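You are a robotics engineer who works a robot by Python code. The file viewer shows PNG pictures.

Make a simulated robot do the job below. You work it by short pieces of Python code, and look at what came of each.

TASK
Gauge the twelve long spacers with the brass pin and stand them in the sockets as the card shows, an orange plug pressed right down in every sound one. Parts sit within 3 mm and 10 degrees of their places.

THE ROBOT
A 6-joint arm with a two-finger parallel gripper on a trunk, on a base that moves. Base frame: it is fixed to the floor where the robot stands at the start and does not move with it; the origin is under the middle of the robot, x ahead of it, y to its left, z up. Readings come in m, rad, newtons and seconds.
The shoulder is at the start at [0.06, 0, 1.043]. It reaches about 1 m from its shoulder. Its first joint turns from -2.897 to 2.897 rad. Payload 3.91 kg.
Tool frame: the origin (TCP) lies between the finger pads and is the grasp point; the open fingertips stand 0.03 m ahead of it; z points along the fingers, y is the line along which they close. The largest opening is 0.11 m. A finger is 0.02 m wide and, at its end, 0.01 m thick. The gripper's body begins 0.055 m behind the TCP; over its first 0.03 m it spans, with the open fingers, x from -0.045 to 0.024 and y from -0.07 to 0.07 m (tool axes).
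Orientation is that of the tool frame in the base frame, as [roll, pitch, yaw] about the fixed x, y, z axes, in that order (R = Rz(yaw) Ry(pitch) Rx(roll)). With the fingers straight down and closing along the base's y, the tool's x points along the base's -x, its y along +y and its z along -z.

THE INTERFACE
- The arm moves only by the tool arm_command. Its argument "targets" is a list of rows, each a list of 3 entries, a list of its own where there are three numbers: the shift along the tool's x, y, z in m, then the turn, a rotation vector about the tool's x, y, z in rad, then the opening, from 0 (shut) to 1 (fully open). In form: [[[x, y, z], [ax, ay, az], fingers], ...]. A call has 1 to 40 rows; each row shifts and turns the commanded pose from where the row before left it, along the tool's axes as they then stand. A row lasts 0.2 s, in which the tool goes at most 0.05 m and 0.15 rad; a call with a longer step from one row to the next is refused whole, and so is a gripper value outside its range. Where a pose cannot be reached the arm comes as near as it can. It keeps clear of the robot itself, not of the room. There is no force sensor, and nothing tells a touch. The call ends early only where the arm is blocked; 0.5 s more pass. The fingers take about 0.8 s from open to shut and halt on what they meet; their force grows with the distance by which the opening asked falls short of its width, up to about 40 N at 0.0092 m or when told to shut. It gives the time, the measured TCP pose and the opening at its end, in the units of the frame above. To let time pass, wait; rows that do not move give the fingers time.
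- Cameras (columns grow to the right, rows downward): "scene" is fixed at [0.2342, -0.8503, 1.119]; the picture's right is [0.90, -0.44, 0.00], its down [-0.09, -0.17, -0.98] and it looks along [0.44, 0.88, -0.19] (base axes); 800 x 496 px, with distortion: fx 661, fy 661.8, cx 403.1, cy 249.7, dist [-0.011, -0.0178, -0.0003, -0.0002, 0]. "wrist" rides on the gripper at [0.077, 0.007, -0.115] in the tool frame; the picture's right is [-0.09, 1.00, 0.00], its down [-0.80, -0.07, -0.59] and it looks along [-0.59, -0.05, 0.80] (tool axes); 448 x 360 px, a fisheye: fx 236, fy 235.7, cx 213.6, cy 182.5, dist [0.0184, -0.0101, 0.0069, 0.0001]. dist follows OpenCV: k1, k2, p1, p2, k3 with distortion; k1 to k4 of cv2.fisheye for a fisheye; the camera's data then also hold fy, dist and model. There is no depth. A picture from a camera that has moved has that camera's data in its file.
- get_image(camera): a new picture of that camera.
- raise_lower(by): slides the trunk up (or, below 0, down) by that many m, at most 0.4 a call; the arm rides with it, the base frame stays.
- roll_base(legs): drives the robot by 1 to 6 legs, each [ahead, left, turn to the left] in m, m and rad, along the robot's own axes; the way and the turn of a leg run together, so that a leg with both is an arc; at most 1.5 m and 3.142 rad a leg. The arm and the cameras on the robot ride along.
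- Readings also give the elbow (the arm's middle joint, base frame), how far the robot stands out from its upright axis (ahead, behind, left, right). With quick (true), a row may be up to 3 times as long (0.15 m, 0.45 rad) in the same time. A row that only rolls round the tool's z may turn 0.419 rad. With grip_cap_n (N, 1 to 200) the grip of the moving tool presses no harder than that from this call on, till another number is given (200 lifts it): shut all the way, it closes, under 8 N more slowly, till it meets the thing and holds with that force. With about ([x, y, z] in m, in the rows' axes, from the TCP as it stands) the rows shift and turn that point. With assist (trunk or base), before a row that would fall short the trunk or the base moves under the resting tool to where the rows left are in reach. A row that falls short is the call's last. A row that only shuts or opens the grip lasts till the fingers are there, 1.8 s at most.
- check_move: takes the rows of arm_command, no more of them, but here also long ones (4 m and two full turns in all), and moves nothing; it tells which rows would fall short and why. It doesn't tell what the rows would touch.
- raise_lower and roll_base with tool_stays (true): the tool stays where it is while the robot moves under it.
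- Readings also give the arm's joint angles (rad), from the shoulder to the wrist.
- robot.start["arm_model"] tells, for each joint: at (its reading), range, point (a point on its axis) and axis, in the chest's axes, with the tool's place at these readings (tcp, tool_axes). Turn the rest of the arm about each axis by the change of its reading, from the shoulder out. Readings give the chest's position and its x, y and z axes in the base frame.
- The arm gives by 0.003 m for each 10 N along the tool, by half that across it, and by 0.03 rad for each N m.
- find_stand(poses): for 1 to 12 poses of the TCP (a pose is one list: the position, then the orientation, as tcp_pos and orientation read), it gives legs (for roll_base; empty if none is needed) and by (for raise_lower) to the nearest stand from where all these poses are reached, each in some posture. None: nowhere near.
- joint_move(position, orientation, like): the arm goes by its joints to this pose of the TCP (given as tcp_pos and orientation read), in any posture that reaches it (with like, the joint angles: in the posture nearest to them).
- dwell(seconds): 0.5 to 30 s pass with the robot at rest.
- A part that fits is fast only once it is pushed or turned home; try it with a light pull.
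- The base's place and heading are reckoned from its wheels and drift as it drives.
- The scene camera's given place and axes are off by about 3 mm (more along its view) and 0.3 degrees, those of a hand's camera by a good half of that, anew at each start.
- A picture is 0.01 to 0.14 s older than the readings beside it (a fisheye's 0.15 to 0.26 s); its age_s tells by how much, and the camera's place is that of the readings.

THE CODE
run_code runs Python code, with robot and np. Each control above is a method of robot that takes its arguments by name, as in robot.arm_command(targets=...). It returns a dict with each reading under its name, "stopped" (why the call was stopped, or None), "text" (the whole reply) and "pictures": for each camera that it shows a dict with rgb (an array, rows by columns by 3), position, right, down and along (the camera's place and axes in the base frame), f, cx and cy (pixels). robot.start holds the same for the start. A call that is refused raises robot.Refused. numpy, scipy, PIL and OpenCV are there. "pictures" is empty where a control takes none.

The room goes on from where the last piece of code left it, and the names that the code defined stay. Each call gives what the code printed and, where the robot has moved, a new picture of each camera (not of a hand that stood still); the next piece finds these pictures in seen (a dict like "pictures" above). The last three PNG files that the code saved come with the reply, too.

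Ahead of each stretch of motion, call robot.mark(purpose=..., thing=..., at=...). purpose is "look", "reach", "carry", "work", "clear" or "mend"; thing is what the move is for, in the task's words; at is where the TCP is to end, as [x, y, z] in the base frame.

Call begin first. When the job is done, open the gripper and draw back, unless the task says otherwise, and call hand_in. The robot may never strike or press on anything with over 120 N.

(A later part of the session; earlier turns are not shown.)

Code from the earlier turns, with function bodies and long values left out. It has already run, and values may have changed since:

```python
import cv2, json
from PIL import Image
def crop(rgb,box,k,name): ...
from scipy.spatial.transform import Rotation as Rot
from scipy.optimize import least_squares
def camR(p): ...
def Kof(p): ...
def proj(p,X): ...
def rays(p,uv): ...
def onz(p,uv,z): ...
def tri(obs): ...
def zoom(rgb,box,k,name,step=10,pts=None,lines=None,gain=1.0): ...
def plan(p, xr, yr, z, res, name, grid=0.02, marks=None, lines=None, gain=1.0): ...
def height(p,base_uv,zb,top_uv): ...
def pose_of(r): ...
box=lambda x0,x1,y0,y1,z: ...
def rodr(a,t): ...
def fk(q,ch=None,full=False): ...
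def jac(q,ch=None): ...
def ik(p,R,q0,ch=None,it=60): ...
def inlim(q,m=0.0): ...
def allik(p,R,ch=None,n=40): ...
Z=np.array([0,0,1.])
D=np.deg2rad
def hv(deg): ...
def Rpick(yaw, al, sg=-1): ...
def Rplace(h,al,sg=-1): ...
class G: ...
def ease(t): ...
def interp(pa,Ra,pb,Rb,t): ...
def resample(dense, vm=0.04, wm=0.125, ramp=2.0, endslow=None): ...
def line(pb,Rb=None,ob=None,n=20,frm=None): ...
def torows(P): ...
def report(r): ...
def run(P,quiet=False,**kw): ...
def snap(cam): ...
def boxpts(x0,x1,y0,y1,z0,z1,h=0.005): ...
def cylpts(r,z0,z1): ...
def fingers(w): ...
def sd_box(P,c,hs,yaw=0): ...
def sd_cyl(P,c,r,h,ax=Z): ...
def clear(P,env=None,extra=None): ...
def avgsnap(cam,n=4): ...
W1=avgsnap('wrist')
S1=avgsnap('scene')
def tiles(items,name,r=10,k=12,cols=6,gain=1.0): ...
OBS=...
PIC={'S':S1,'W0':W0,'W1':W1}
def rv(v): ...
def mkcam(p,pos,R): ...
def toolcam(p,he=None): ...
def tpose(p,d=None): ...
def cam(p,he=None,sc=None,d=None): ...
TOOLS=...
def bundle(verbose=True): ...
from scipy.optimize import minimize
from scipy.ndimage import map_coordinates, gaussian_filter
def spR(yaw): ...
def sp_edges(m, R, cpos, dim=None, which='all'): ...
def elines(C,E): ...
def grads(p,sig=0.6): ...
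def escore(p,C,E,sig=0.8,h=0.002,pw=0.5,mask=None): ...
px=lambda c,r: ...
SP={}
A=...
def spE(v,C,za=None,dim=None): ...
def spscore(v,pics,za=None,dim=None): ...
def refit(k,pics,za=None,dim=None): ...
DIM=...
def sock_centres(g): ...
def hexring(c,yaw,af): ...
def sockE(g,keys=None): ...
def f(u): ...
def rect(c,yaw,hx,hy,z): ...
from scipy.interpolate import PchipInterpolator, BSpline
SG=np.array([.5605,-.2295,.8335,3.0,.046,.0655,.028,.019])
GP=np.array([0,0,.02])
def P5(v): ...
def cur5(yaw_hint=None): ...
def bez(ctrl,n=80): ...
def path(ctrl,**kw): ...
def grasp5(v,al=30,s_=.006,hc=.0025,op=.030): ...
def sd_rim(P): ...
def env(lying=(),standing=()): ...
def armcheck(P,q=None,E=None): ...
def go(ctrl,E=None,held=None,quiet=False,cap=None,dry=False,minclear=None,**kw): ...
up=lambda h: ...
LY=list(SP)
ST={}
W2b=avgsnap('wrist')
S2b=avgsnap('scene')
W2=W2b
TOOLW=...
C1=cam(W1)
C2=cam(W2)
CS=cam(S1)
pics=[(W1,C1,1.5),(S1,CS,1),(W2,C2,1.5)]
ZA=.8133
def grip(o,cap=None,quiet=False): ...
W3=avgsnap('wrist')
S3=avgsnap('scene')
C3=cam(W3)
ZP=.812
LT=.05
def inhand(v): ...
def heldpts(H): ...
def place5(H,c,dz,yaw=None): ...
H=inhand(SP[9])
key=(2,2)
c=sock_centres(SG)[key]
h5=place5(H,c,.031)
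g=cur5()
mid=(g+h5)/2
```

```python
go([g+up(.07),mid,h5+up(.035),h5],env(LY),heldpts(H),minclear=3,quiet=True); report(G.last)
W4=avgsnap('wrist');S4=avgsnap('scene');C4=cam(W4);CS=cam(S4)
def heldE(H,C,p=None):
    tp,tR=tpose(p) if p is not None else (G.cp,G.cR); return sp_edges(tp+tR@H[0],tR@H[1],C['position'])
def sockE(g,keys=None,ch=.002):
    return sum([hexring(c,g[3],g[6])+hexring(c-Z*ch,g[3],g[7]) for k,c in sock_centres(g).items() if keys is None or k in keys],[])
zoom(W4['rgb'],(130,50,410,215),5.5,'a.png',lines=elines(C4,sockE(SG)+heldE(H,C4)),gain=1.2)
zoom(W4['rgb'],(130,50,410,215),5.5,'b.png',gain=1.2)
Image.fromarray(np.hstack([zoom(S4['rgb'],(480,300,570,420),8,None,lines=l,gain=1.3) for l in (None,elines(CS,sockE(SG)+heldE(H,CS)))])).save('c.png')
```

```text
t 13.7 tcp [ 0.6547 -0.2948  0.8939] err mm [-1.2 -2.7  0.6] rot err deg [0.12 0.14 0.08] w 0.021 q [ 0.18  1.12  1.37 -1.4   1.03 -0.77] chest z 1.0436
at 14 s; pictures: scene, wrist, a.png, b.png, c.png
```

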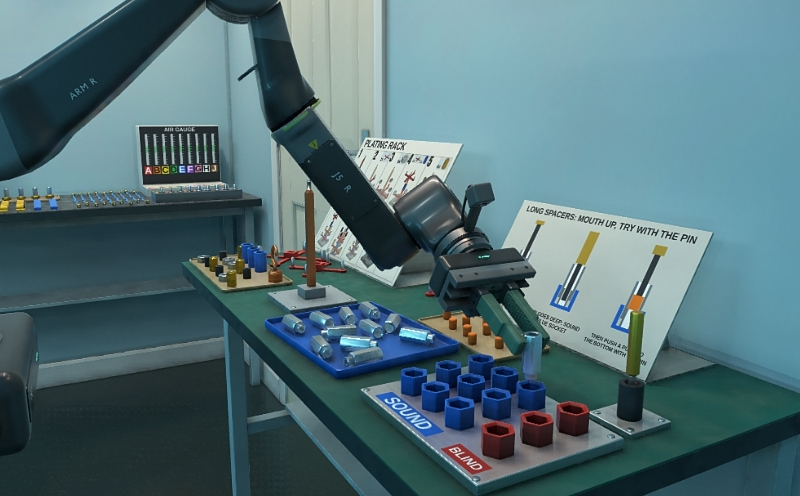

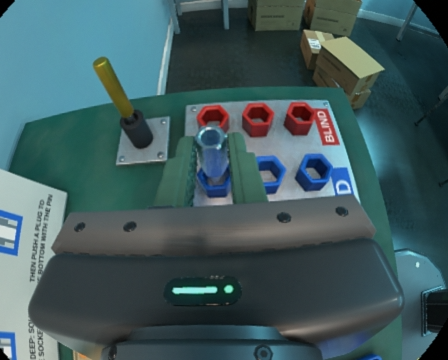

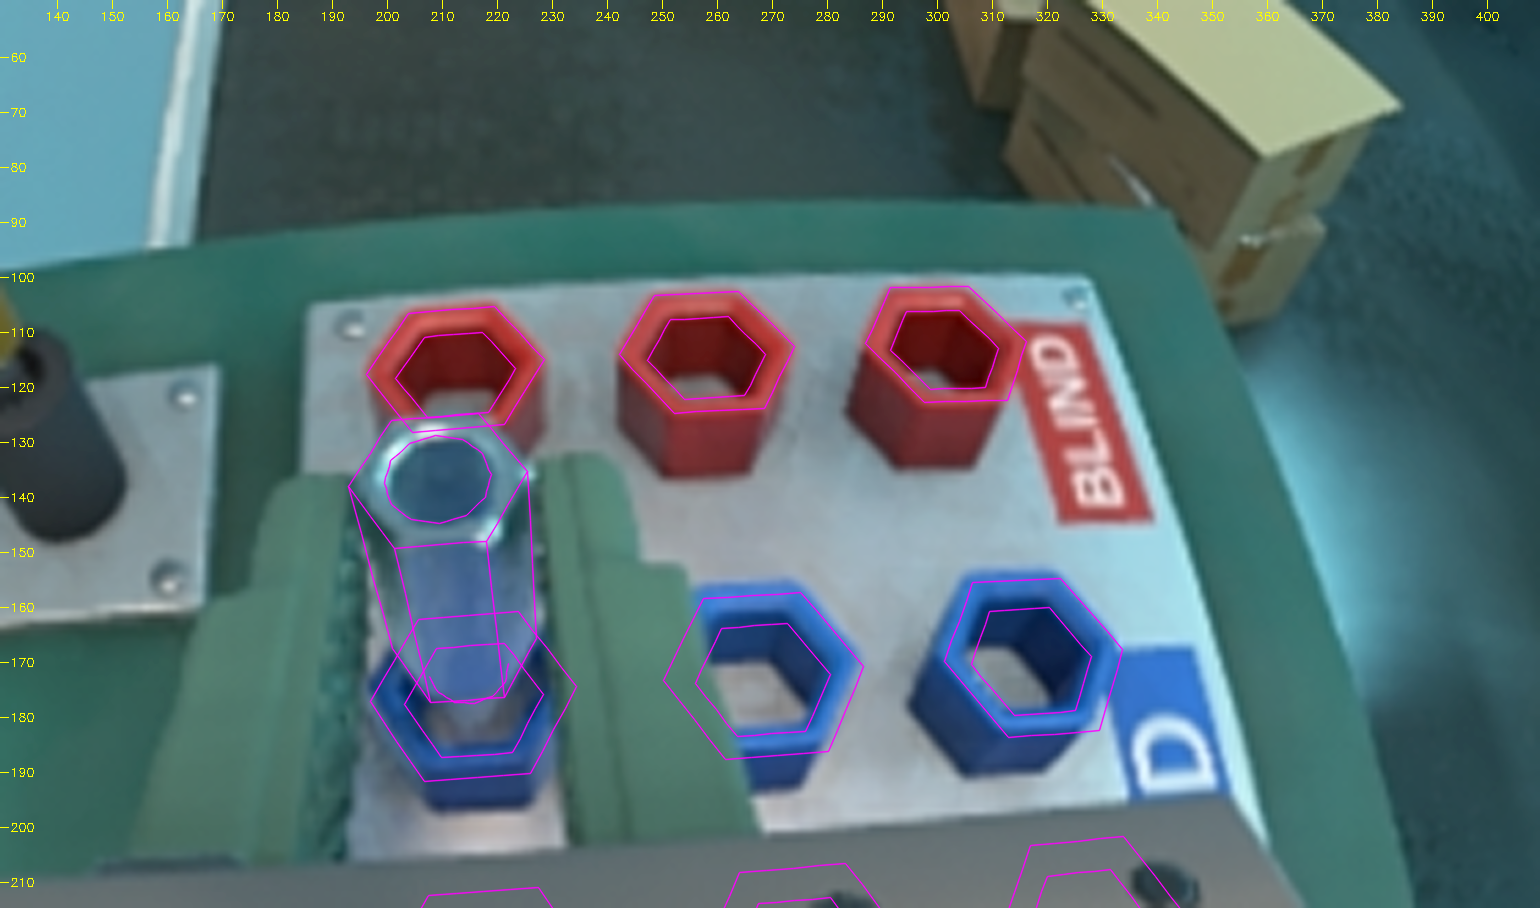

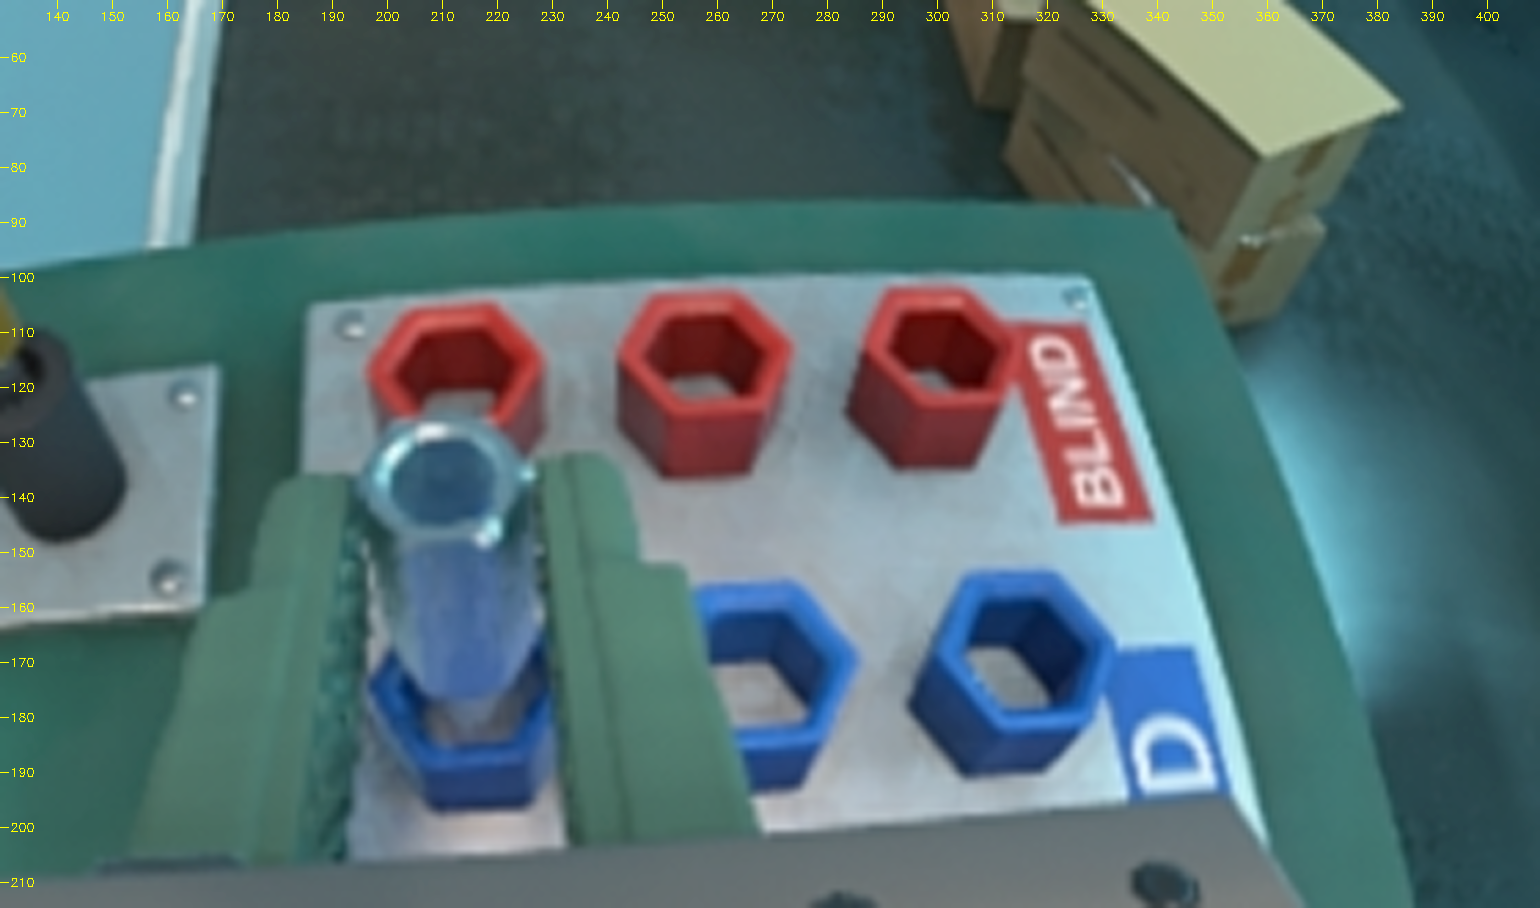

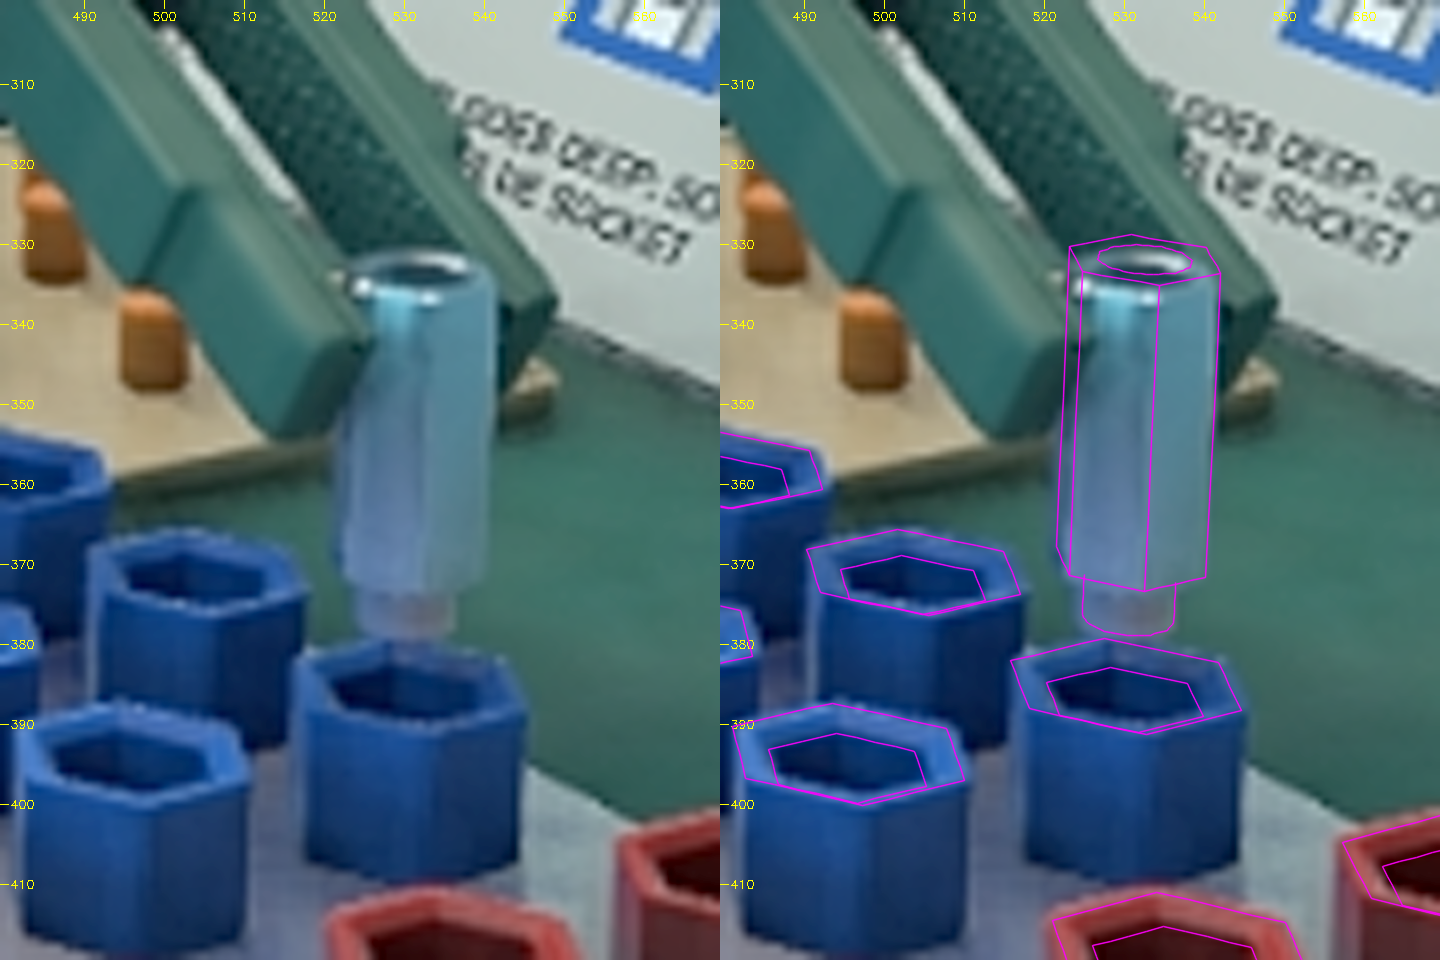

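```python
SGX=np.array([*SG,.0025,.812])  # x y ztop yaw pitch gap outerAF innerAF chamfer zplate
def hexd(q,yaw):
    return np.max([np.abs(q[...,0]*np.cos(D(yaw+30+60*k))+q[...,1]*np.sin(D(yaw+30+60*k))) for k in range(3)],0)
def in_sock(P,g):
    m=np.zeros(P.shape[:-1],bool); zi=(P[...,2]<g[2]-.0003)&(P[...,2]>g[9])
    Q=P[zi]; mm=np.zeros(len(Q),bool)
    for c in sock_centres(g).values():
        d=hexd(Q-c,g[3]); mm|=(d<g[6]/2-.0004)&(d>g[7]/2+.0003+np.maximum(0,Q[:,2]-(g[2]-g[8])))
    m[zi]=mm; return m
def handmask(p,C,held=None,grow=2):
    tp,tR=tpose(p); w=p['width']; m=np.zeros(p['rgb'].shape[:2],np.uint8)
    parts=[boxpts(-.01,.01,sg*w/2,sg*(w/2+.0105),-.005,.03,.02) if sg>0 else boxpts(-.01,.01,-(w/2+.0105),-w/2,-.005,.03,.02) for sg in(1,-1)]
    parts+=[boxpts(-.01,.01,w/2,w/2+.016,-.06,.003,.02),boxpts(-.01,.01,-w/2-.016,-w/2,-.06,.003,.02)]
    if held is not None: parts.append(held)
    if p['model']=='fisheye':
        cv2.fillPoly(m,[np.array([(0,360),(0,300),(45,255),(62,208),(215,205),(358,191),(378,235),(448,300),(448,360)],np.int32)],1)
    else: parts+=[boxpts(-.045,.024,-.06,.06,-.115,-.06,.05),cylpts(.045,-.25,-.115),boxpts(.03,.11,-.01,.025,-.16,-.112,.05)]
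    for Q in parts: cv2.fillConvexPoly(m,cv2.convexHull(np.round(proj(C,tp+Q@tR.T)).astype(np.int32)),1)
    return cv2.dilate(m,np.ones((2*grow+1,)*2,np.uint8))
def sock_samples(g,cpos,sel=None):
    # fixed parameterisation: (socket, ring, k, t)
    A=[];T=[];K=[]
    for key,c in sock_centres(g).items():
        for ring,(af,z) in enumerate(((g[6],g[2]),(g[7],g[2]-g[8]),(g[6],g[9]),(g[7],g[9]))):
            V=[np.array([c[0],c[1],z])+hv(g[3]+60*k)*af/np.sqrt(3) for k in range(7)]
            for k in range(6):
                for t in(.3,.5,.7): A.append(V[k]+(V[k+1]-V[k])*t);T.append(V[k+1]-V[k]);K.append((ring,k,*key))
        for k in range(6):
            for t in(.25,.5,.75): A.append(np.array([c[0],c[1],g[9]+(g[2]-g[9])*t])+hv(g[3]+60*k)*g[6]/np.sqrt(3));T.append(Z*.01);K.append((4,k,*key))
    return np.array(A),np.array(T),np.array(K)
def sock_valid(g,cpos,standing=()):
    A,T,K=sock_samples(g,cpos); v=cpos-A; v/=np.linalg.norm(v,axis=1)[:,None]
    Pm=A[:,None]+v[:,None]*np.arange(.0008,.14,.0008)[None,:,None]
    ok=~in_sock(Pm,g).any(1)
    for k in standing:
        c=sock_centres(g)[k]; ok&=~((np.hypot(Pm[...,0]-c[0],Pm[...,1]-c[1])<.0115)&(Pm[...,2]<.864)).any(1)
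    face=lambda k:np.einsum('ij,ij->i',np.stack([np.cos(D(g[3]+30+60*k)),np.sin(D(g[3]+30+60*k)),0*k],1),v)
    f=face(K[:,1]); fm=face(K[:,1]-1)
    ok&=np.select([K[:,0]==0,K[:,0]==1,K[:,0]==2,K[:,0]==3,K[:,0]==4],[f<-.02,f<-.1,f>.1,f<-.1,f*fm<0])
    return ok
def findedge(p,uv,n,rad=1.8,sig=.6,minv=3.):
    gx,gy=grads(p,sig); ts=np.arange(-rad,rad+.01,.1); Pq=uv[:,None]+n[:,None]*ts[None,:,None]
    g=np.sqrt(sum((map_coordinates(gx[c],[Pq[...,1],Pq[...,0]],order=3,mode='nearest')*n[:,:1]+map_coordinates(gy[c],[Pq[...,1],Pq[...,0]],order=3,mode='nearest')*n[:,1:])**2 for c in range(3)))
    i=g.argmax(1); ok=(i>0)&(i<len(ts)-1)&(g.max(1)>minv)
    return uv+n*ts[i][:,None],ok,g.max(1)
def meas_sock(p,C,g,held=None,standing=(),rad=1.8):
    A,T,K=sock_samples(g,C['position']); ok=sock_valid(g,C['position'],standing); uv=proj(C,A); t=proj(C,A+T*.01)-uv; t/=np.linalg.norm(t,axis=1)[:,None]+1e-12; n=np.stack([-t[:,1],t[:,0]],1)
    h,w=p['rgb'].shape[:2]; ok&=(uv[:,0]>3)&(uv[:,0]<w-4)&(uv[:,1]>3)&(uv[:,1]<h-4)&(((A-C['position'])@C['along'])>0)
    if p['model']=='fisheye': ok&=np.hypot(uv[:,0]-p['cx'],uv[:,1]-p['cy'])<235
    m=handmask(p,C,held); idx=np.where(ok)[0]; idx=idx[m[np.round(uv[idx,1]).astype(int),np.round(uv[idx,0]).astype(int)]==0]
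    if len(idx)==0: return idx,np.zeros((0,2)),np.zeros((0,2))
    q,o,st=findedge(p,uv[idx],n[idx],rad); return idx[o],q[o],n[idx][o]
PIC['W4']=W4; W4['held']=heldpts(H); PIC['W3']=W3; W3['held']=heldpts(H)
OBS['pFR']={'S':(610.5,435.7),'W4':(193.6,109)};OBS['pNR']={'S':(475.5,478.3),'W4':(325,103.7)}
OBS['hNR']={'S':(630,429.3),'W4':(163.1,121.8)};OBS['hNL']['W4']=(160.3,155)
OBS['pFL']['W3']=(52,21.5);OBS['pNL']['W3']=(423.5,16)
def bundle2(edgepics,verbose=True,rad=1.8):
    global SGX,SG
    ks=list(OBS); wp=[c for c in PIC if c!='S']
    X0=[tri([(cam(PIC[c]),uv) for c,uv in OBS[k].items()])[0] for k in ks]
    ME={c:meas_sock(PIC[c],cam(PIC[c]),SGX,PIC[c].get('held'),PIC[c].get('standing',()),rad) for c in edgepics}
    gs=np.array([1,1,1,1000,1,1,1,1,1,1.]); g0=SGX.copy()
    def un(v): return v[:6],v[6:12],g0+v[12:22]*gs,{c:v[22+6*i:28+6*i] for i,c in enumerate(wp)},v[22+6*len(wp):].reshape(-1,3)
    cache={}
    def f(v):
        he,sc,g,ds,X=un(v); C={c:cam(PIC[c],he,sc,ds.get(c)) for c in PIC}; r=[]
        for c in PIC:
            ii=[i for i,k in enumerate(ks) if c in OBS[k]]
            if ii: r.append(((proj(C[c],X[ii])-np.array([OBS[ks[i]][c] for i in ii]))/.35).ravel())
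        r.append(((proj(toolcam(W1,he),[x for x,_ in TOOLW])-np.array([u for _,u in TOOLW]))/1.0).ravel())
        for c,x,uv in TOOLS:
            tp,tR=tpose(PIC[c],ds[c]); r.append((proj(C['S'],tp+tR@np.array(x))[0]-uv)/.7)
        r+= [he[:3]/.0017,he[3:]/.003,sc[:3]/.004,sc[3:]/.005]
        for c in wp: r+=[ds[c][:3]/.0004,ds[c][3:]/.0015]
        kk=g.tobytes()
        if kk not in cache: cache[kk]=sock_samples(g,None)[0]
        A=cache[kk]
        for c,(idx,q,n) in ME.items(): r.append(np.einsum('ij,ij->i',proj(C[c],A[idx])-q,n)/.7)
        return np.concatenate(r)
    v0=np.r_[G.he,G.sc,np.zeros(10),np.ravel([PIC[c].get('d',np.zeros(6)) for c in wp]),np.ravel(X0)]
    o=least_squares(f,v0,x_scale=.001,loss='soft_l1',f_scale=1.5,max_nfev=12); he,sc,g,ds,X=un(o.x); G.he,G.sc=he.copy(),sc.copy(); SGX=g; SG=g[:8]
    for c in wp: PIC[c]['d']=ds[c].copy()
    G.X=dict(zip(ks,X))
    if verbose:
        print('rms',np.sqrt(np.mean(o.fun**2)),'he',he*1000,'\nsc',sc*1000,'\nSG',SGX*[1000,1000,1000,1,1000,1000,1000,1000,1000,1000])
        for c in wp: print(c,ds[c]*1000)
        A=sock_samples(g,None)[0]
        for c,(idx,q,n) in ME.items(): print(c,len(idx),'edge rms px',np.einsum('ij,ij->i',proj(cam(PIC[c]),A[idx])-q,n).std())
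        for i,k in enumerate(ks): print(k,G.X[k],{c:np.round(proj(cam(PIC[c]),G.X[k])[0]-uv,1).tolist() for c,uv in OBS[k].items()})
    return ME
import time;t0=time.time()
bundle2(['S','W1','W4'],False,2.5); ME=bundle2(['S','W1','W4']); print(time.time()-t0)
C4=cam(W4);CS=cam(S4)
A=sock_samples(SGX,None)[0]
zoom(W4['rgb'],(180,90,350,205),9,'a.png',pts=proj(C4,A[ME['W4'][0]]),gain=1.2)
zoom(S1['rgb'],(390,345,600,465),7,'b.png',pts=proj(CS,A[ME['S'][0]]))
```

```text
Traceback (most recent call last):
  File "code24", line 93, in <module>
    bundle2(['S','W1','W4'],False,2.5); ME=bundle2(['S','W1','W4']); print(time.time()-t0)
    ~~~~~~~^^^^^^^^^^^^^^^^^^^^^^^^^^^
  File "code24", line 62, in bundle2
    ME={c:meas_sock(PIC[c],cam(PIC[c]),SGX,PIC[c].get('held'),PIC[c].get('standing',()),rad) for c in edgepics}
          ~~~~~~~~~^^^^^^^^^^^^^^^^^^^^^^^^^^^^^^^^^^^^^^^^^^^^^^^^^^^^^^^^^^^^^^^^^^^^^^^^^
  File "code24", line 48, in meas_sock
    A,T,K=sock_samples(g,C['position']); ok=sock_valid(g,C['position'],standing); uv=proj(C,A); t=proj(C,A+T*.01)-uv; t/=np.linalg.norm(t,axis=1)[:,None]+1e-12; n=np.stack([-t[:,1],t[:,0]],1)
                                            ~~~~~~~~~~^^^^^^^^^^^^^^^^^^^^^^^^^^
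  File "code24", line 40, in sock_valid
    ok&=np.select([K[:,0]==0,K[:,0]==1,K[:,0]==2,K[:,0]==3,K[:,0]==4],[f<-.02,f<-.1,f>.1,f<-.1,f*fm<0])
numpy._core._exceptions._UFuncOutputCastingError: Cannot cast ufunc 'bitwise_and' output from dtype('int64') to dtype('bool') with casting rule 'same_kind'
at 14 s; pictures: none, as the robot has not moved
```

```python
def sock_valid(g,cpos,standing=()):
    A,T,K=sock_samples(g,cpos); v=cpos-A; v/=np.linalg.norm(v,axis=1)[:,None]
    Pm=A[:,None]+v[:,None]*np.arange(.0008,.14,.0008)[None,:,None]
    ok=~in_sock(Pm,g).any(1)
    for k in standing:
        c=sock_centres(g)[k]; ok&=~((np.hypot(Pm[...,0]-c[0],Pm[...,1]-c[1])<.0115)&(Pm[...,2]<.864)).any(1)
    face=lambda k:np.einsum('ij,ij->i',np.stack([np.cos(D(g[3]+30+60*k)),np.sin(D(g[3]+30+60*k)),0*k],1),v)
    f=face(K[:,1]); fm=face(K[:,1]-1)
    return ok&np.select([K[:,0]==0,K[:,0]==1,K[:,0]==2,K[:,0]==3,K[:,0]==4],[f<9,f<-.1,f>.1,f<-.1,f*fm<0],False)
t0=time.time()
bundle2(['S','W1','W4'],False,2.2); ME=bundle2(['S','W1','W4'],rad=1.4); print(time.time()-t0)
C4=cam(W4);CS=cam(S4)
A=sock_samples(SGX,None)[0]
zoom(W4['rgb'],(180,90,350,205),9,'a.png',pts=proj(C4,A[ME['W4'][0]]),gain=1.2)
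zoom(S1['rgb'],(390,345,600,465),7,'b.png',pts=proj(CS,A[ME['S'][0]]))
```

```text
rms 0.650803509116503 he [ 0.5065  0.9137 -0.6792 -4.9852 -8.3798 -0.9249] 
sc [ 6.77   -3.3786 -6.0349 -3.3298 -2.6244  3.2987] 
SG [ 561.1965 -230.2945  833.9776    2.6377   46.0167   64.2384   28.291    20.8205    3.0361  811.3652]
W0 [ 0.2077  0.1193  0.2136  0.3274 -0.9622  0.2536]
W1 [ 0.064  -0.0222 -0.2354  0.1724  0.3333  0.535 ]
W2 [-0.119   0.0118 -0.2513 -0.4501  0.9502 -0.8531]
W4 [-0.1524  0.3843  0.198   1.0938  0.3996  0.4111]
W3 [-0.0405 -0.5387  0.1058 -0.2913  0.0266  0.4474]
S 410 edge rms px 0.5035472634953335
W1 265 edge rms px 0.386106341537773
W4 176 edge rms px 0.3314940555667312
sA [0.5322 0.2482 0.8127] {'S': [-0.5, 0.0], 'W0': [-0.1, 0.1], 'W1': [-0.1, 0.2]}
sB [0.5364 0.1488 0.8123] {'S': [0.1, -0.1], 'W0': [0.2, 0.0], 'W1': [-0.1, -0.2]}
sC [0.6362 0.1536 0.8126] {'S': [0.0, -0.1], 'W0': [0.1, -0.1], 'W1': [-0.0, -0.0]}
sD [0.6321 0.2532 0.8124] {'S': [-0.8, -0.0], 'W0': [0.2, 0.2], 'W1': [-0.5, 0.1]}
pNL [ 0.5144 -0.2043  0.8113] {'S': [0.0, -0.1], 'W0': [0.1, 0.2], 'W1': [0.6, 0.0], 'W3': [0.1, -0.1]}
pFL [ 0.6738 -0.198   0.8116] {'W0': [-0.3, -0.2], 'W1': [0.1, -0.0], 'W3': [-0.0, 0.0]}
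hNL [ 0.7182 -0.3551  0.8053] {'S': [-0.0, 0.1], 'W1': [-0.6, 0.4], 'W4': [0.0, 0.2]}
g1 [0.7418 0.0091 0.819 ] {'S': [-0.1, -0.3], 'W1': [-0.0, 0.2], 'W2': [0.1, -0.4]}
g2 [ 0.7262 -0.0354  0.819 ] {'S': [-0.1, -0.1], 'W1': [0.1, -0.1], 'W2': [-0.2, -0.1]}
g3 [ 0.7504 -0.0335  0.8188] {'S': [-0.1, 0.2], 'W1': [-0.0, -0.0], 'W2': [-0.1, 0.1]}
g4 [ 0.7761 -0.0506  0.8191] {'S': [0.1, -0.1], 'W1': [0.1, -0.2], 'W2': [0.0, -0.0]}
g5 [ 0.7277 -0.073   0.8192] {'S': [-0.0, -0.1], 'W1': [0.1, -0.2], 'W2': [-0.1, -0.0]}
g6 [ 0.7569 -0.0804  0.8191] {'S': [-0.2, 0.0], 'W1': [-0.0, 0.2], 'W2': [-0.0, -0.1]}
tNR [ 0.5052 -0.1386  0.8128] {'S': [-0.1, 0.2], 'W1': [-0.1, 0.2], 'W2': [-0.0, 0.1]}
tFR [ 0.6885 -0.1152  0.8127] {'S': [1.5, -0.0], 'W2': [0.3, 0.1]}
pFR [ 0.6836 -0.4116  0.8117] {'S': [-0.0, 0.0], 'W4': [-0.0, -0.0]}
pNR [ 0.5247 -0.4194  0.8112] {'S': [0.1, 0.0], 'W4': [0.2, 0.1]}
hNR [ 0.7204 -0.4007  0.8054] {'S': [-0.1, 0.0], 'W4': [-0.1, -0.1]}
7.273385524749756
at 14 s; pictures: a.png, b.png
```

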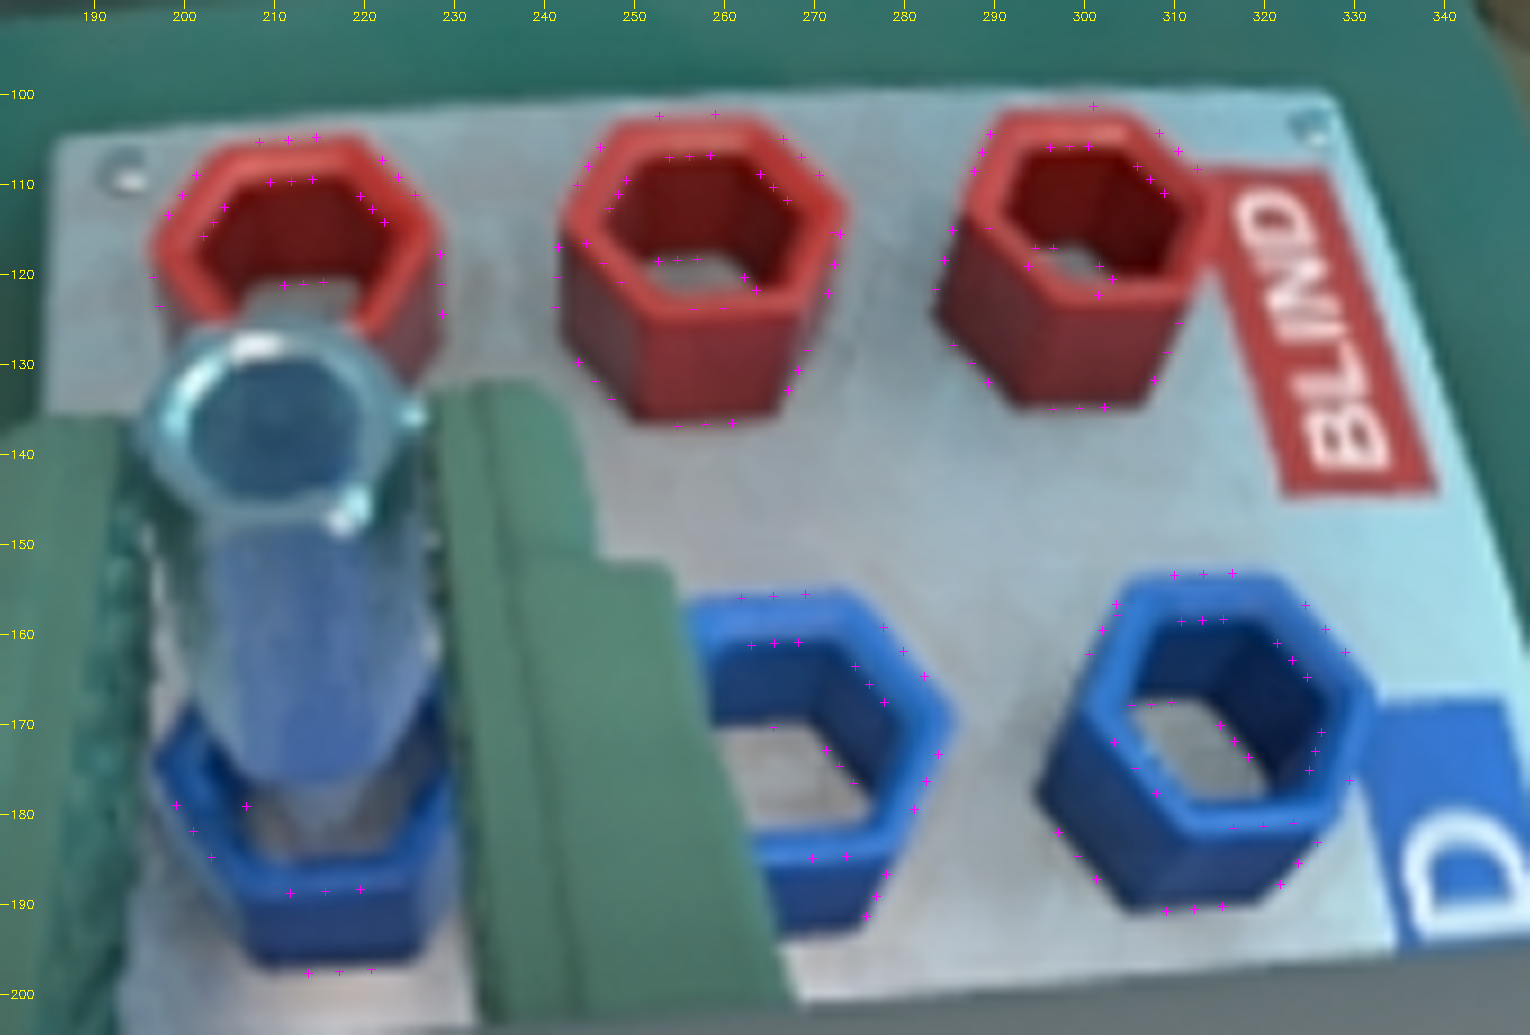

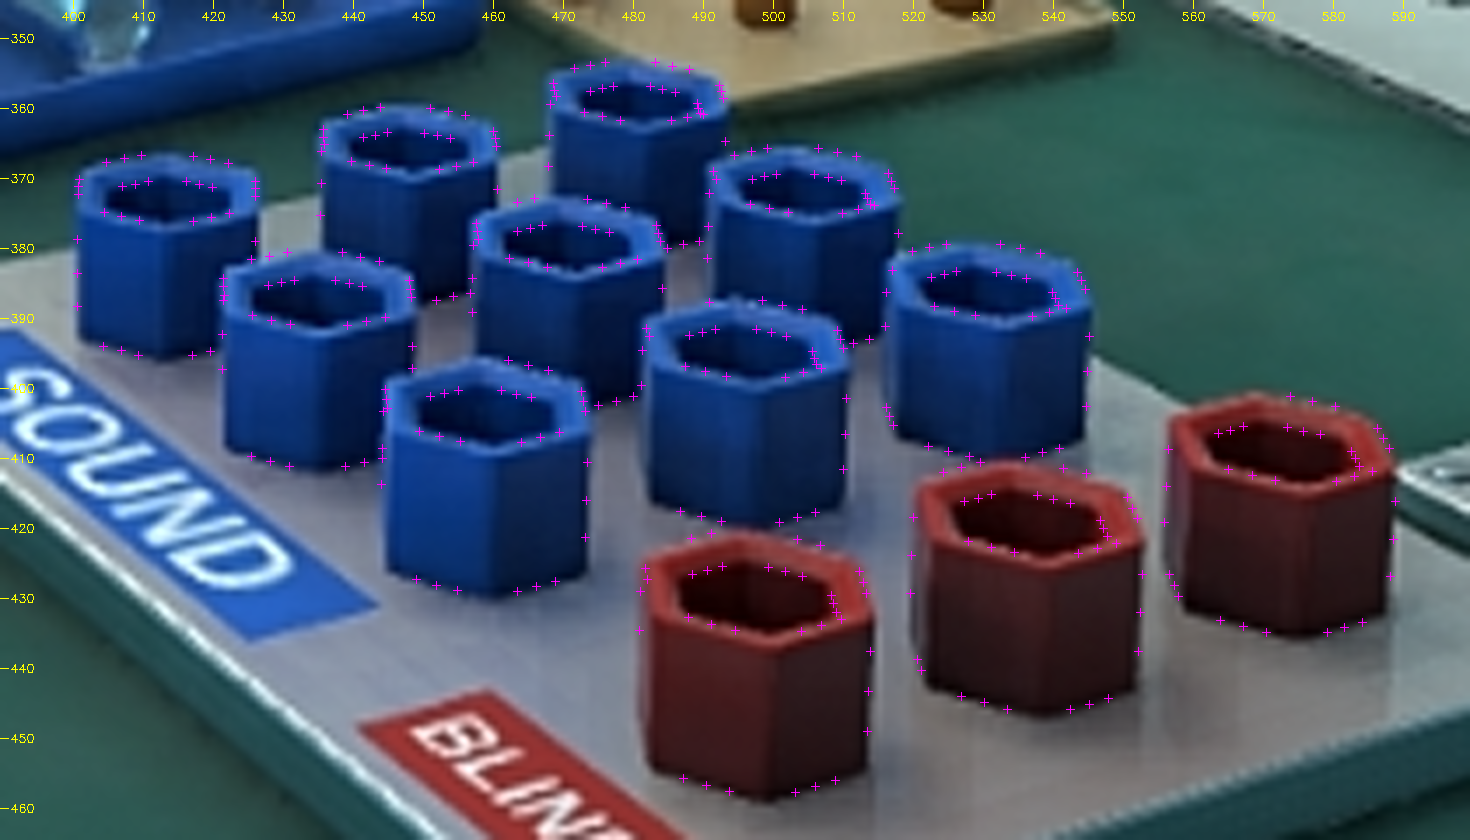

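```python
ZP=.8115
def Hmod(H,u):
    m,R=H; return m+R@np.array([u[0],u[1],u[2]])*.001, R@rv(D(np.array([u[3],0,u[4]])))
def fitheld(H,pics,prior=(.4,1.,1.,2.,4.),verbose=True):
    items=[]
    for p in pics:
        C=cam(p); m=1.-handmask(p,C,None,1) if p['model']!='fisheye' else None; items.append((p,C,m))
    def f(u):
        Hh=Hmod(H,u); t=0
        for p,C,m in items:
            a,b=escore(p,C,heldE(Hh,C,p),mask=m); t+=a/b
        return -t+.03*np.sum((u/np.array(prior))**2)
    best=None
    for st in (np.zeros(5),np.array([0,.7,.7,0,0]),np.array([0,-.7,-.7,0,0])):
        o=minimize(f,st,method='Nelder-Mead',options=dict(initial_simplex=st+np.vstack([np.zeros(5),np.diag([.4,.6,.6,1.5,3])]),xatol=.03,fatol=1e-4))
        if best is None or o.fun<best.fun: best=o
    if verbose: print('held fit (across, normal, along mm; pitch, roll deg)',np.round(best.x,2),round(best.fun,2),round(f(np.zeros(5)),2))
    return Hmod(H,best.x)
DIM['RB']=.0066
def showheld(H,Wp,Sp,key,name='a.png'):
    Cw,Cs=cam(Wp),cam(Sp); u,v=proj(Cs,tpose(Sp)[0]+tpose(Sp)[1]@(H[0]+H[1][:,2]*.035))[0]
    A=[zoom(Wp['rgb'],(180,112,245,202),7,None,lines=l,gain=1.2,step=0) for l in (None,elines(Cw,heldE(H,Cw,Wp)+sockE(SG,[key],.003)))]
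    B=[zoom(Sp['rgb'],(round(u)-25,round(v)-45,round(u)+25,round(v)+45),7,None,lines=l,gain=1.3,step=0) for l in (None,elines(Cs,heldE(H,Cs,Sp)+sockE(SG,[key],.003)))]
    Image.fromarray(np.hstack(A+B)).save(name)
S4['d']=W4['d']
H1=fitheld(H,[W4,S4]); showheld(H1,W4,S4,key)
tp,tR=tpose(W4); c=sock_centres(SG)[key]; sh=tp+tR@(H1[0]+H1[1][:,2]*.042); print('shoulder - socket',(sh-c)*1000,'axis',tR@H1[1][:,2])
```

```text
held fit (across, normal, along mm; pitch, roll deg) [ 0.43 -0.7   1.41  0.51 -0.07] -7.95 -7.16
shoulder - socket [-0.7142  0.7761 15.7824] axis [ 0.0001 -0.0078 -1.    ]
at 14 s; pictures: a.png
```

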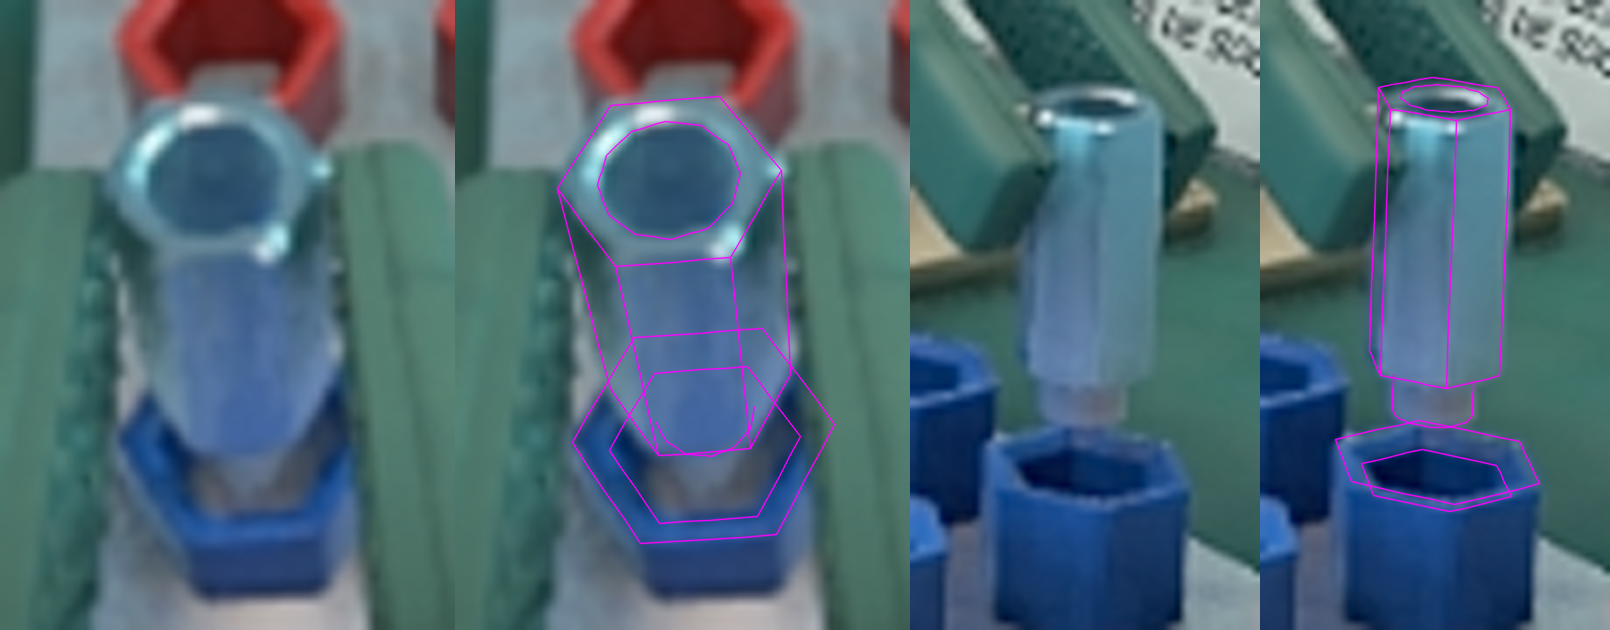

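```python
LT=.0497
def seat(H,Wp,key,dz=.0002):
    tp,tR=tpose(Wp); c=sock_centres(SG)[key]; tip=tp+tR@(H[0]+H[1][:,2]*LT); mid_=tp+tR@(H[0]+H[1][:,2]*.04)
    d=np.array([c[0]-mid_[0],c[1]-mid_[1],ZP+dz-tip[2],0,0,0]); g=cur5(); print('move mm',np.round(d[:3]*1000,1))
    go([g+d*[1,1,.25,0,0,0],g+d*[1,1,.5,0,0,0],g+d],vm=.012,ramp=1,endslow=2)
seat(H1,W4,key)
robot.mark(purpose='clear',thing='long spacer',at=G.cp.tolist())
grip(.032); ST[key]=9
W5=avgsnap('wrist');S5=avgsnap('scene')
W5['d']=S5['d']=W4['d']
showheld(H1,W5,S5,key)
```

```text
move mm [  0.7  -0.8 -30.4]
t 15.1 tcp [ 0.6558 -0.295   0.863 ] err mm [-0.8 -2.1  0. ] rot err deg [0.12 0.14 0.08] w 0.021 q [ 0.18  1.18  1.35 -1.42  1.02 -0.72] chest z 1.0436 
t 15.8 tcp [ 0.6559 -0.2952  0.8632] err mm [-0.7 -2.3  0.2] rot err deg [0.23 0.2  0.21] w 0.0322 q [ 0.18  1.18  1.35 -1.42  1.02 -0.72] chest z 1.0436
at 16 s; pictures: scene, wrist, a.png
```

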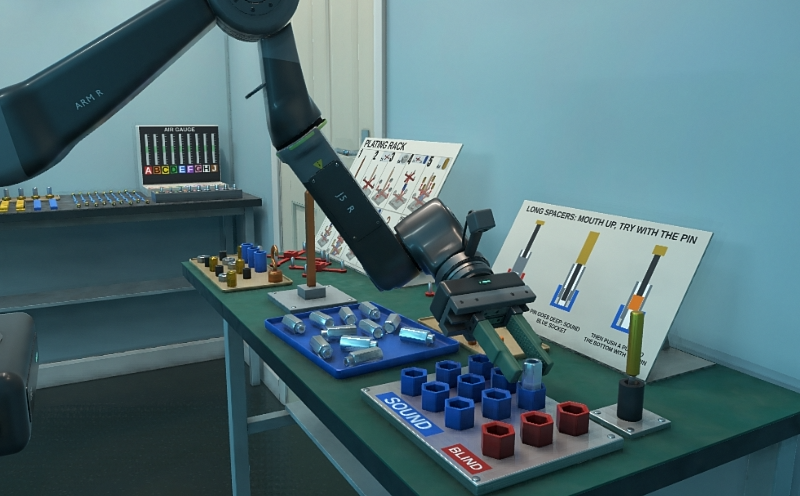

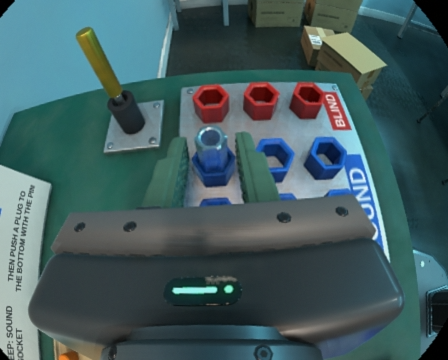

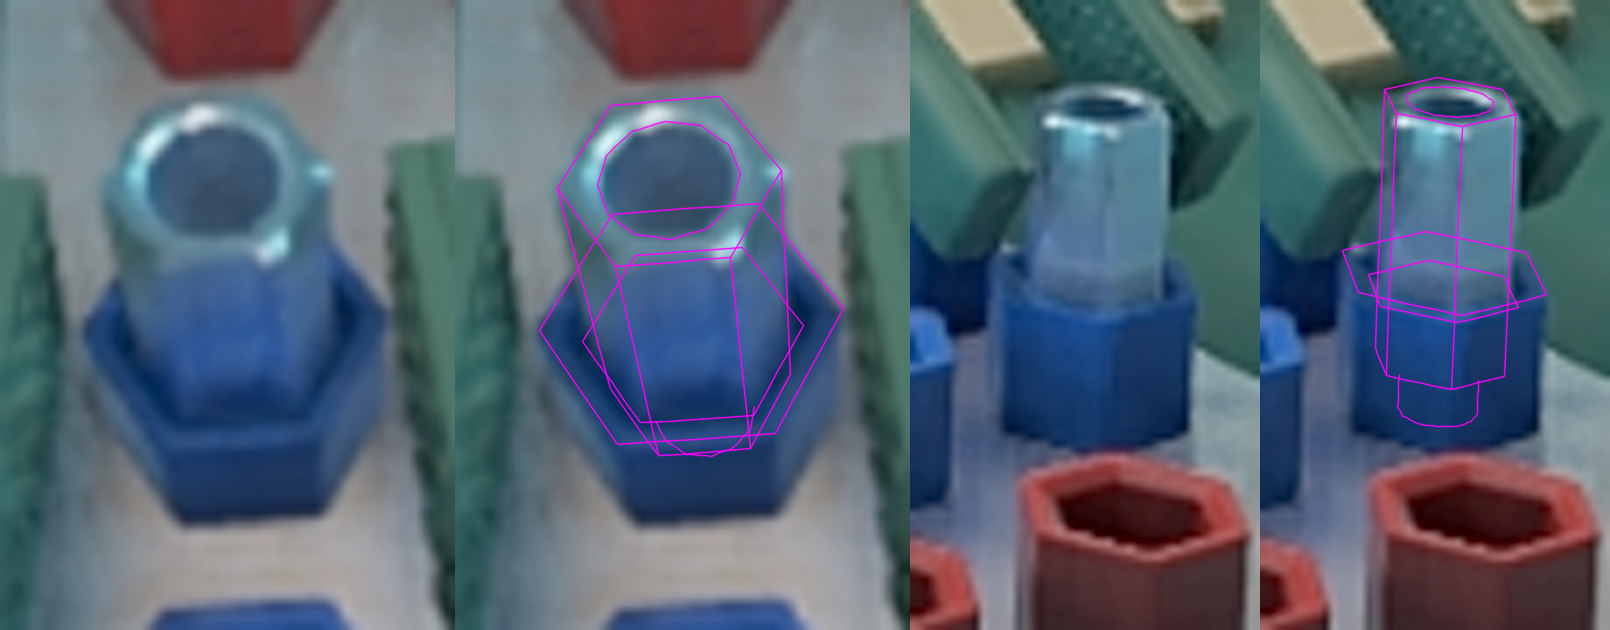

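```python
PIC['W5']=W5; W5['standing']=[(2,2)]; W5['d']=W4['d'].copy()
bundle2(['S','W1','W4','W5'],False,1.4); print(G.he*1000,SGX*1000,W5['d']*1000)
C1=cam(W1);C2=cam(W2);CS=cam(S1);C3=cam(W3)
pics=[(W1,C1,1.5),(S1,CS,1),(W2,C2,1.5)]
for za in (.812,.8125,.813,.8135):
    print(za,sum(spscore(refit(k,pics,za),pics,za) for k in (9,3,4,12,2,8)))
ZA=.813;ZF=.804
for k in LY: SP[k]=refit(k,pics if k in (9,3,4,12,2,8,1,10,7) else pics[:2]); print(k,SP[k])
def topick_ctrl(g,hover=.03,stop=False,zmid=.925):
    c=cur5(); back=np.r_[hv(c[3])*.02 if c[4]<-20 else np.zeros(3),0,0,0]; mid=(c+g)/2; mid[2]=zmid; a=c+up(.045)+back; a[3:5]=c[3:5]+(g[3:5]-c[3:5])*.03
    return [a,mid,g+up(hover+.04),g+up(hover)]+([] if stop else [g])
g=grasp5(SP[12]); E=env([k for k in LY if k!=12],ST); P=go(topick_ctrl(g),E,dry=True,endslow=3)
print(np.array([p for p,R,o in P])[-8:])
```

```text
[  0.8133   0.8218  -0.5278  -5.2909 -10.1586  -1.0603] [ 561.3559 -230.2104  833.7025 2599.0917   46.0634   64.2027   28.4094   21.0723    3.1158  811.1656] [-0.2553 -0.0396  0.0238  1.2432  0.4341  0.5494]
0.812 108.8898474181362
0.8125 110.75818354854488
0.813 111.22441319600935
0.8135 110.64412306961275
1 [  0.5067   0.0825 -82.5292]
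2 [  0.5136  -0.0296 -90.9091]
3 [   0.5724   -0.1098 -170.7316]
4 [  0.5454  -0.0468 -40.9317]
5 [  0.5797  -0.0124 169.2615]
6 [  0.5575   0.0385 101.1552]
7 [ 0.5932  0.0425 81.7109]
8 [ 0.6059 -0.0315 94.1578]
10 [  0.6384   0.0973 -89.7232]
11 [ 0.6305 -0.0151 53.6693]
12 [  0.6356  -0.0482 -54.1672]
clear {'table/fing': (3.5, 27), 'standing/fing': (5.5, 0), 'rim/fing': (7.0, 27)} {'n': 28, 'maxstep': [0.04, 0.06, 0.08, 0.21, 0.1, 0.33], 'lim': 0.49, 'j6min': 0.52, 'arm': {}}
[[ 0.6405 -0.103   0.9196]
 [ 0.639  -0.0917  0.9151]
 [ 0.6377 -0.0803  0.9095]
 [ 0.6367 -0.0686  0.9019]
 [ 0.6359 -0.0569  0.8893]
 [ 0.6355 -0.0487  0.8634]
 [ 0.6354 -0.0479  0.844 ]
 [ 0.6354 -0.0479  0.8375]]
at 16 s; pictures: none, as the robot has not moved
```

```python
def resample(dense,vm=0.045,wm=0.135,ramp=1.5,endslow=None,near=(.3,.25)):
    pts=np.array([a[0] for a in dense]); seg=np.linalg.norm(np.diff(pts,axis=0),axis=1); cum=np.r_[0,np.cumsum(seg)]
    d=[0]
    for i,(a,b) in enumerate(zip(dense[:-1],dense[1:])):
        v=min(vm,.045*(near[0]+cum[i]/.06),.045*(near[1]+max(0,cum[-1]-cum[i+1]-.01)/.07))
        d.append(d[-1]+max(seg[i]/v,np.linalg.norm(Rot.from_matrix(a[1].T@b[1]).as_rotvec())/wm,1e-6))
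    d=np.array(d); T=d[-1]; r2=ramp if endslow is None else endslow; n=max(1,int(T))
    while True:
        k=np.arange(n)+.5; v=np.minimum(1,np.minimum(k/max(ramp,1e-6),(n-k)/max(r2,1e-6)))
        if v.sum()>=T: break
        n+=1
    ss=np.cumsum(v)/v.sum()*T; out=[]
    for x in ss:
        i=max(min(np.searchsorted(d,x-1e-9),len(d)-1),1); t=min(1,(x-d[i-1])/(d[i]-d[i-1]))
        p,R=interp(dense[i-1][0],dense[i-1][1],dense[i][0],dense[i][1],t); out.append((p,R,dense[i-1][2]+(dense[i][2]-dense[i-1][2])*t))
    return out
def bez(ctrl,n=200):
    c=np.array(ctrl,float); k=min(3,len(c)-1); t=np.r_[np.zeros(k),np.linspace(0,1,len(c)-k+1),np.ones(k)]
    return BSpline(t,c,k)(np.linspace(0,1,n))
HAND={}
def pick(k,g=None,ctrl=None,minclear=1):
    global H
    g=grasp5(SP[k]) if g is None else g
    robot.mark(purpose='reach',thing='long spacer',at=P5(g)[0].tolist())
    go(topick_ctrl(g) if ctrl is None else ctrl,env([j for j in LY if j!=k],ST),minclear=minclear)
    grip(0,30); LY.remove(k); H=inhand(SP[k]); G.k=k
    Wg=avgsnap('wrist',2); Cg=cam(Wg); HAND[k]=[Wg]
    Image.fromarray(np.hstack([zoom(Wg['rgb'],(160,100,260,200),6,None,lines=l,gain=1.3,step=0) for l in (None,elines(Cg,heldE(H,Cg)))])).save('g.png')
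    assert .0195<G.last['width']<.0225
def carry(key,zmid=.94,dz=.031,ctrl=None):
    global H1,Wh,Sh
    c=sock_centres(SG)[key]; h5=place5(H,c,dz); g=cur5(); mid=(g+h5)/2; mid[2]=zmid
    robot.mark(purpose='carry',thing='long spacer to its socket',at=P5(place5(H,c,0))[0].tolist())
    go([g+up(.07),mid,h5+up(.04),h5] if ctrl is None else ctrl(g,mid,h5),env(LY,ST),heldpts(H),minclear=2,near=(.3,.4))
    Wh=avgsnap('wrist',3);Sh=avgsnap('scene',3); HAND[G.k].append(Wh); locate(Wh,heldpts(H)); Sh['d']=Wh['d']
    H1=fitheld(H,[Wh,Sh]); showheld(H1,Wh,Sh,key); G.key=key
    tp,tR=tpose(Wh); print('shoulder - socket',(tp+tR@(H1[0]+H1[1][:,2]*.042)-c)*1000,'axis',tR@H1[1][:,2])
def locate(p,held=None,standing=None):
    p['d']=np.zeros(6); A=sock_samples(SGX,None)[0]; standing=list(ST) if standing is None else standing
    for rad in(2.2,1.3):
        idx,q,n=meas_sock(p,cam(p),SGX,held,standing,rad)
        f=lambda d:np.r_[np.einsum('ij,ij->i',proj(cam(p,d=d),A[idx])-q,n)/.7,d[:3]/.0005,d[3:]/.002]
        o=least_squares(f,p['d'],x_scale=.001,loss='soft_l1',f_scale=1.5); p['d']=o.x
    print('pose offset',np.round(o.x*1000,2),'n',len(idx),'rms',round(o.fun[:-6].std()*.7,2))
pick(12)
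```

```text
clear {'table/fing': (3.5, 26), 'standing/fing': (5.3, 0), 'rim/fing': (7.0, 26), 'sockets/fing': (9.8, 0)} {'n': 27, 'maxstep': [0.04, 0.06, 0.08, 0.23, 0.11, 0.36], 'lim': 0.5, 'j6min': 0.52, 'arm': {}}
t 21.5 tcp [ 0.6345 -0.0486  0.8373] err mm [-0.9 -0.7 -0.2] rot err deg [-0.   -0.04  0.06] w 0.0313 q [-0.12  0.98  1.65 -1.11  0.51  2.06] chest z 1.0428 
t 22.6 tcp [ 0.6349 -0.0487  0.8376] err mm [-0.5 -0.8  0.1] rot err deg [-0.02  0.08  0.12] w 0.021 q [-0.12  0.98  1.64 -1.1   0.52  2.05] chest z 1.0428
at 23 s; pictures: scene, wrist, g.png
```

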